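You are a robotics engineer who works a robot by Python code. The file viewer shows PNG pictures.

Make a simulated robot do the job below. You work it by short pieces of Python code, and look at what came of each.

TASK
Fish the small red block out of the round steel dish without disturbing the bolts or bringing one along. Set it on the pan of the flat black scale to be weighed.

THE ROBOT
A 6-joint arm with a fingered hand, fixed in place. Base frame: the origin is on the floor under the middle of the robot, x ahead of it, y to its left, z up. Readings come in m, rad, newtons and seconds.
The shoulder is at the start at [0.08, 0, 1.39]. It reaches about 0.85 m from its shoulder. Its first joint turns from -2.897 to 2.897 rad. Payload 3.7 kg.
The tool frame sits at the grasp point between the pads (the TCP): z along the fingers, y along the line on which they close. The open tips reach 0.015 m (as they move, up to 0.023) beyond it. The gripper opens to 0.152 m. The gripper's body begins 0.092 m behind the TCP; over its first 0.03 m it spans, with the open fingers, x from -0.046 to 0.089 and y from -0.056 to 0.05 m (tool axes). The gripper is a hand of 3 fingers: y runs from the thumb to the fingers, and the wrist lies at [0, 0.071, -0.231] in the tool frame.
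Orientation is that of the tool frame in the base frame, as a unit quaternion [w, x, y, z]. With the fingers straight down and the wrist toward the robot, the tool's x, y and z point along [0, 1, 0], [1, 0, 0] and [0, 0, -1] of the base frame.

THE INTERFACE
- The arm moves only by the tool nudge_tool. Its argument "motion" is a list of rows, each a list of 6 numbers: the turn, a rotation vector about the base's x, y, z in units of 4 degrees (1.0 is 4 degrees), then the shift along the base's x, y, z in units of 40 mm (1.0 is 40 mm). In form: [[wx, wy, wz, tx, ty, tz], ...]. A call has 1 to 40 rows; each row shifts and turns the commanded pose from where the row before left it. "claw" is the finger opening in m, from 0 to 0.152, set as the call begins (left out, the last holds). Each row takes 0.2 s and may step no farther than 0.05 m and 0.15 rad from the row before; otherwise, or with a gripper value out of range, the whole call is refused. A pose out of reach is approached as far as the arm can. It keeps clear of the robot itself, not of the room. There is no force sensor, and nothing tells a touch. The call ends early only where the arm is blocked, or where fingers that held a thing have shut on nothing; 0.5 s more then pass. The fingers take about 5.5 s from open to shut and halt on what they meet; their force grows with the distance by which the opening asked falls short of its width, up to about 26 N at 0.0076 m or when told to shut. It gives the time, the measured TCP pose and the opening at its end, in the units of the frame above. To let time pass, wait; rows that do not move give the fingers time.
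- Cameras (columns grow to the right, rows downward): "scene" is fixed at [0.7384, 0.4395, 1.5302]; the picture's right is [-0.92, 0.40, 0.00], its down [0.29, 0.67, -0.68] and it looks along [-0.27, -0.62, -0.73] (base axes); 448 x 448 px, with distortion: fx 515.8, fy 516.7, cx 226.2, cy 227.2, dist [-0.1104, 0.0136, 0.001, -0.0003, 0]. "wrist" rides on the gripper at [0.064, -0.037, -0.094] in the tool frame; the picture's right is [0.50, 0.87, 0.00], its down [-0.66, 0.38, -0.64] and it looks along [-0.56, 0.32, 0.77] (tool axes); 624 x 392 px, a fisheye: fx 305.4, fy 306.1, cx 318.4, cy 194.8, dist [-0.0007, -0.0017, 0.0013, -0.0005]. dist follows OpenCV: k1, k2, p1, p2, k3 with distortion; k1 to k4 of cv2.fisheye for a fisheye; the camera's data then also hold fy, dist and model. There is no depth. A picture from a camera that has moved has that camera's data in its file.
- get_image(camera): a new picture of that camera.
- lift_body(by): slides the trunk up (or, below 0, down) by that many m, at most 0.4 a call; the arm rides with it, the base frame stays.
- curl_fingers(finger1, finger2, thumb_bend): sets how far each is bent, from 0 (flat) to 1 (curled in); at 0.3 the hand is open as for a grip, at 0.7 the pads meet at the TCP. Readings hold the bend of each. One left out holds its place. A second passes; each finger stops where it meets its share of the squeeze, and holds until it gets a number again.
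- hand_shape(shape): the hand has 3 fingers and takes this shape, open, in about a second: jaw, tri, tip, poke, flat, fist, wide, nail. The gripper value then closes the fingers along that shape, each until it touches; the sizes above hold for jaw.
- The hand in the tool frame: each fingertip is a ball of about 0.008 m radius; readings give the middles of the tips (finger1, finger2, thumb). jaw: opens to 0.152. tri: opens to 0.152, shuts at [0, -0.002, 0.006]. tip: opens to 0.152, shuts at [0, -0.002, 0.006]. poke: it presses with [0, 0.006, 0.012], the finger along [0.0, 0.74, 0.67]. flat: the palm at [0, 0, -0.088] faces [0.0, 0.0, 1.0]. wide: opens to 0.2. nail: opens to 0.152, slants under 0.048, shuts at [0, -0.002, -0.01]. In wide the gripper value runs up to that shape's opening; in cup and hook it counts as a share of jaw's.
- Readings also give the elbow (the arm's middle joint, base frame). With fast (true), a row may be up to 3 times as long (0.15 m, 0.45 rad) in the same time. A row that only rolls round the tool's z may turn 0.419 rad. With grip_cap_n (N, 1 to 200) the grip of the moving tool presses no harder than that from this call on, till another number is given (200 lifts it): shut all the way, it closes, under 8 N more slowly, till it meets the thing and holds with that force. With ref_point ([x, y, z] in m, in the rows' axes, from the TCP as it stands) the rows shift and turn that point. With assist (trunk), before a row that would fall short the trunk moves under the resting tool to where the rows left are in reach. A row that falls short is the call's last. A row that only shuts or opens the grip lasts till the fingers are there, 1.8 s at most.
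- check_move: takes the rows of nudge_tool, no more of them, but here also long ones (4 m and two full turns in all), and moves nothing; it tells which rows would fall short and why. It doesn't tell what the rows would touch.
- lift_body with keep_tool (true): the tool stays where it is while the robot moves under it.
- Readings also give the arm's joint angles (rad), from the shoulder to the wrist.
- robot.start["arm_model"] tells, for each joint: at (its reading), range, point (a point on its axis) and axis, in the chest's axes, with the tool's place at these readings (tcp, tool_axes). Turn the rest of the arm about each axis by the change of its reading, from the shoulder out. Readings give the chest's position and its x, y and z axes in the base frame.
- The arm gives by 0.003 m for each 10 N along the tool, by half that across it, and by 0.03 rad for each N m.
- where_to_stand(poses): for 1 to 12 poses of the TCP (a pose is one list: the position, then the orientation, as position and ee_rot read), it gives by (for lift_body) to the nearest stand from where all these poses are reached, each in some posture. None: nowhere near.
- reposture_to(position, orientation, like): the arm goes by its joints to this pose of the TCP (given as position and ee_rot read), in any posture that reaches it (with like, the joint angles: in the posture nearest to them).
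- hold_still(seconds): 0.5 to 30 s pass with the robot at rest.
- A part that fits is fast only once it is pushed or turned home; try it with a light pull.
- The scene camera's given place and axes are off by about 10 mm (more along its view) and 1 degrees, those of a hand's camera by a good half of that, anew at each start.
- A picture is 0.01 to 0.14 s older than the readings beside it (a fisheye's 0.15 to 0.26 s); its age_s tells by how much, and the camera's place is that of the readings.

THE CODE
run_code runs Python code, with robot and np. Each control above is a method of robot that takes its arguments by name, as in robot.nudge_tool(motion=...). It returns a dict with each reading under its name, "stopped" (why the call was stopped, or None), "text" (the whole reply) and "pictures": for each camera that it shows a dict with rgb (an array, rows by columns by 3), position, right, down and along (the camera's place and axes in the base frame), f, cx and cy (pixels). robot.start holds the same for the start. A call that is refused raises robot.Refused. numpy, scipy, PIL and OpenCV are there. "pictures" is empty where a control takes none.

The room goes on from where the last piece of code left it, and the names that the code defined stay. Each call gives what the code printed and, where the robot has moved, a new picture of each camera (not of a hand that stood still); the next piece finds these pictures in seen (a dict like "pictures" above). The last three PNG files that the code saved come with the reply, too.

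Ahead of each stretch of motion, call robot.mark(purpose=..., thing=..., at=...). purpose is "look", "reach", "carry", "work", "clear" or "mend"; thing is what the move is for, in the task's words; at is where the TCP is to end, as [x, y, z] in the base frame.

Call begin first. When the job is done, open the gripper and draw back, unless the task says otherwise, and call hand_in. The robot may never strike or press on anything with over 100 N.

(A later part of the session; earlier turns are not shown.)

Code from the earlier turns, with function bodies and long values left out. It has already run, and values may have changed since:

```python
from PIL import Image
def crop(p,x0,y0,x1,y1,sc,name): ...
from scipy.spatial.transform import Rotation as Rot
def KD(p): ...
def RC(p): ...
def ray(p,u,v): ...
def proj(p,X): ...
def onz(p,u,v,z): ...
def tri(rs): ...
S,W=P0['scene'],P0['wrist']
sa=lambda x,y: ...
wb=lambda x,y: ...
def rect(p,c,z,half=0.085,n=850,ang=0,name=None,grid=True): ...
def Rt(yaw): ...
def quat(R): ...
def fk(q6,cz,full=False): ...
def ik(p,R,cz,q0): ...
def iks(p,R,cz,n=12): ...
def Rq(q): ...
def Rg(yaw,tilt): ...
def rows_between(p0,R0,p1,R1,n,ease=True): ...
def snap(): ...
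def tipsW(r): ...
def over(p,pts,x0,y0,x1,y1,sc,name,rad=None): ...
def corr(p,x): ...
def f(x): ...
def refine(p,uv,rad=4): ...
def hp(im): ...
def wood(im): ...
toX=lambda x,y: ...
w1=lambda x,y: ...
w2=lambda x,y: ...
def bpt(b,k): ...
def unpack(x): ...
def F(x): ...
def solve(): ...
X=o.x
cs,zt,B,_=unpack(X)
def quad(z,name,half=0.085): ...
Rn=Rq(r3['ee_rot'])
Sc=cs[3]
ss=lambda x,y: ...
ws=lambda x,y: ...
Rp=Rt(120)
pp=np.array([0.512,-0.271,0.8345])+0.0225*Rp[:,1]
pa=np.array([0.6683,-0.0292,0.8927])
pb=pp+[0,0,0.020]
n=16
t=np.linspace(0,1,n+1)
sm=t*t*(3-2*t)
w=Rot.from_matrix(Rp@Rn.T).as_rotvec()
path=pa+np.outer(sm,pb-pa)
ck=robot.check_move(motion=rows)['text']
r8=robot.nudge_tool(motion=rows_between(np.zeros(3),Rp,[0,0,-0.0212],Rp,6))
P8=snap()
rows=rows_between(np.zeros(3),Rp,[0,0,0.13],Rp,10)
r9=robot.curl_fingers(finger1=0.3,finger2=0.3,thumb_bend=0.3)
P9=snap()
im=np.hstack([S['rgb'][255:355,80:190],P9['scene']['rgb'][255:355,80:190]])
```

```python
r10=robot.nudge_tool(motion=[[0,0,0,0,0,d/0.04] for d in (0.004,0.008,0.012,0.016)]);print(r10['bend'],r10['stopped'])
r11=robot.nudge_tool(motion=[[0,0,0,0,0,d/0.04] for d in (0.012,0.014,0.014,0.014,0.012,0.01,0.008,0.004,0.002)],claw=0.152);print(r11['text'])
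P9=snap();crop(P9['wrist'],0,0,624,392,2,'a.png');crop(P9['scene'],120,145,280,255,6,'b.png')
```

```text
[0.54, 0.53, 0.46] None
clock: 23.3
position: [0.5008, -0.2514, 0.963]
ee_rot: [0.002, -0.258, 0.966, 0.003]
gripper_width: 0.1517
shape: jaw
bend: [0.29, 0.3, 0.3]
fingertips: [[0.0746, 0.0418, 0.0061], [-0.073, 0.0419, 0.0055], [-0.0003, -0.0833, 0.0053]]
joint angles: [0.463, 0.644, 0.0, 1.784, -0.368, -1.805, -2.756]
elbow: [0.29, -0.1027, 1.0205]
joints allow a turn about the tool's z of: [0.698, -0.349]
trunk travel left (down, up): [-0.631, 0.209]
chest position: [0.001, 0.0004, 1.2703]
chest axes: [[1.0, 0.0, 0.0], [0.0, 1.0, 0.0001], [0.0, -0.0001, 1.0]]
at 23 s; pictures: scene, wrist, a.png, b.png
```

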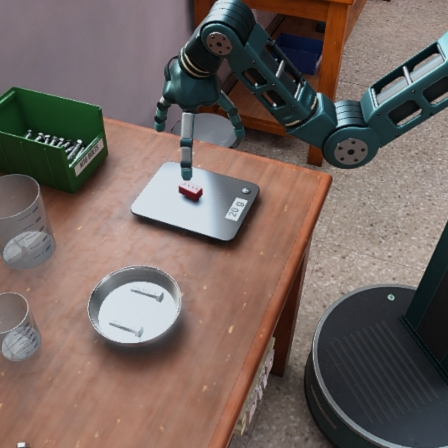

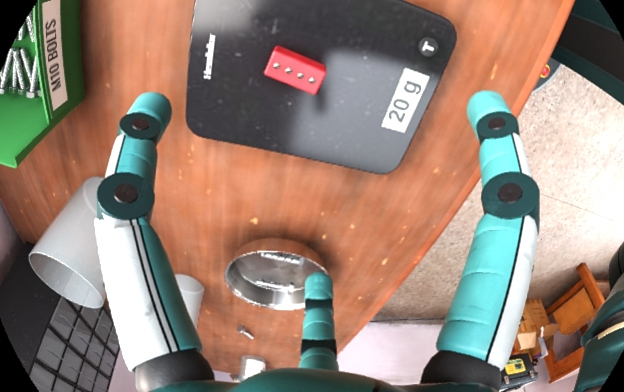

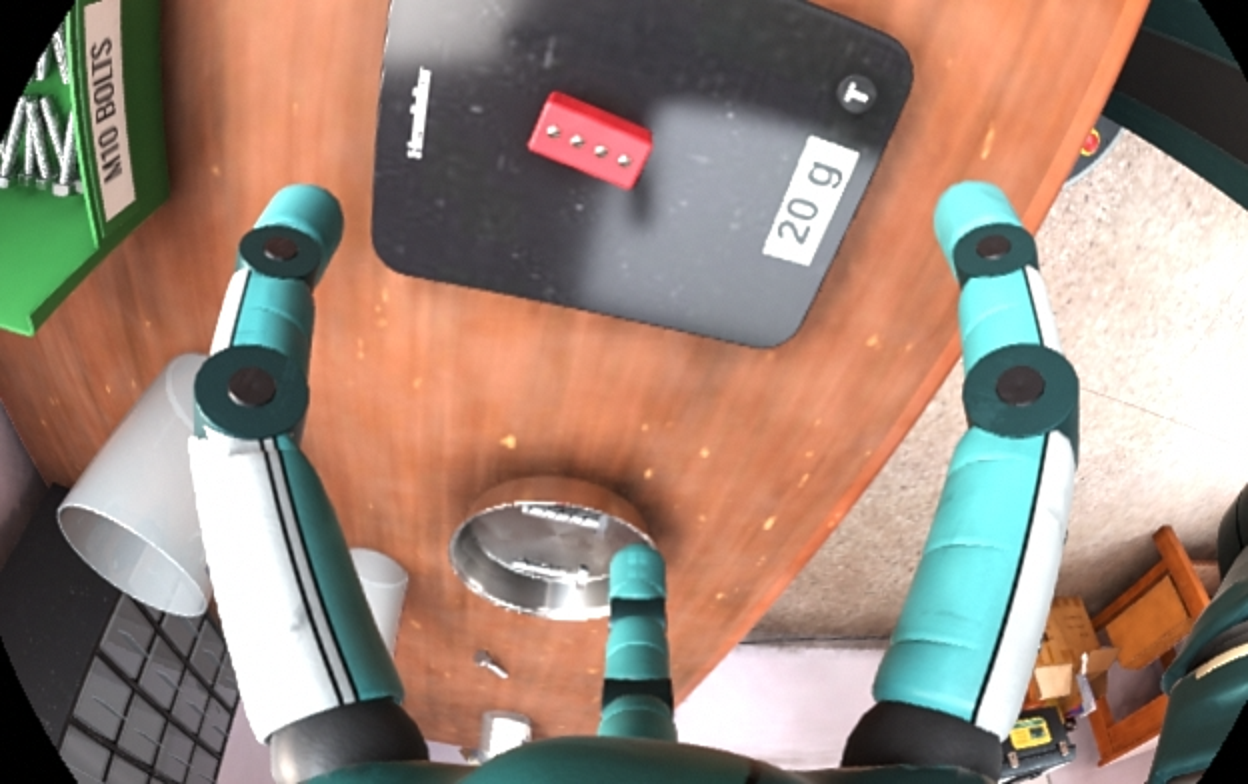

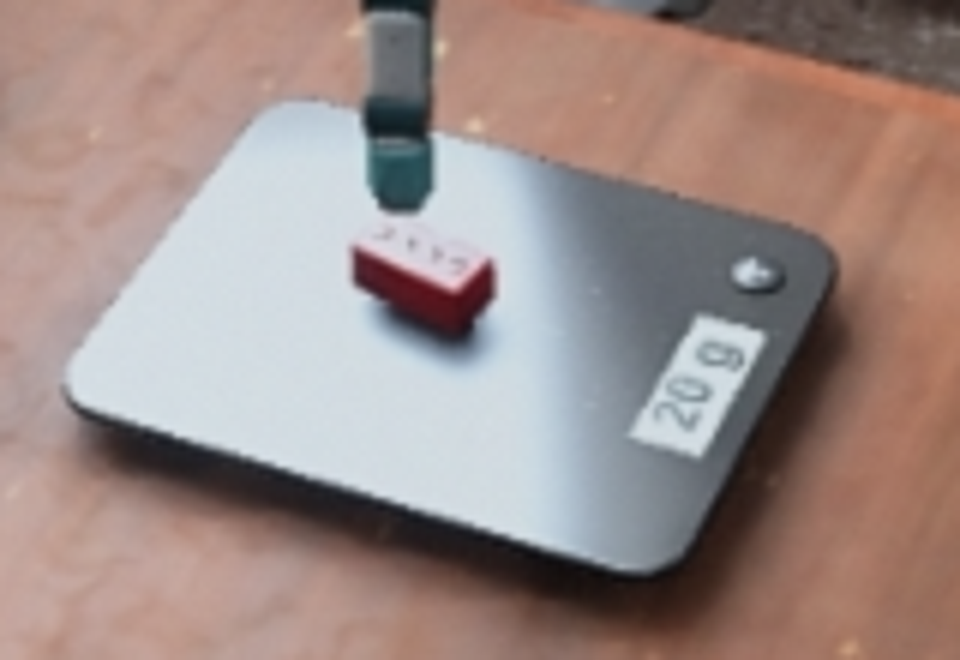

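Request:
hand_in()

```text
Handed in.
```

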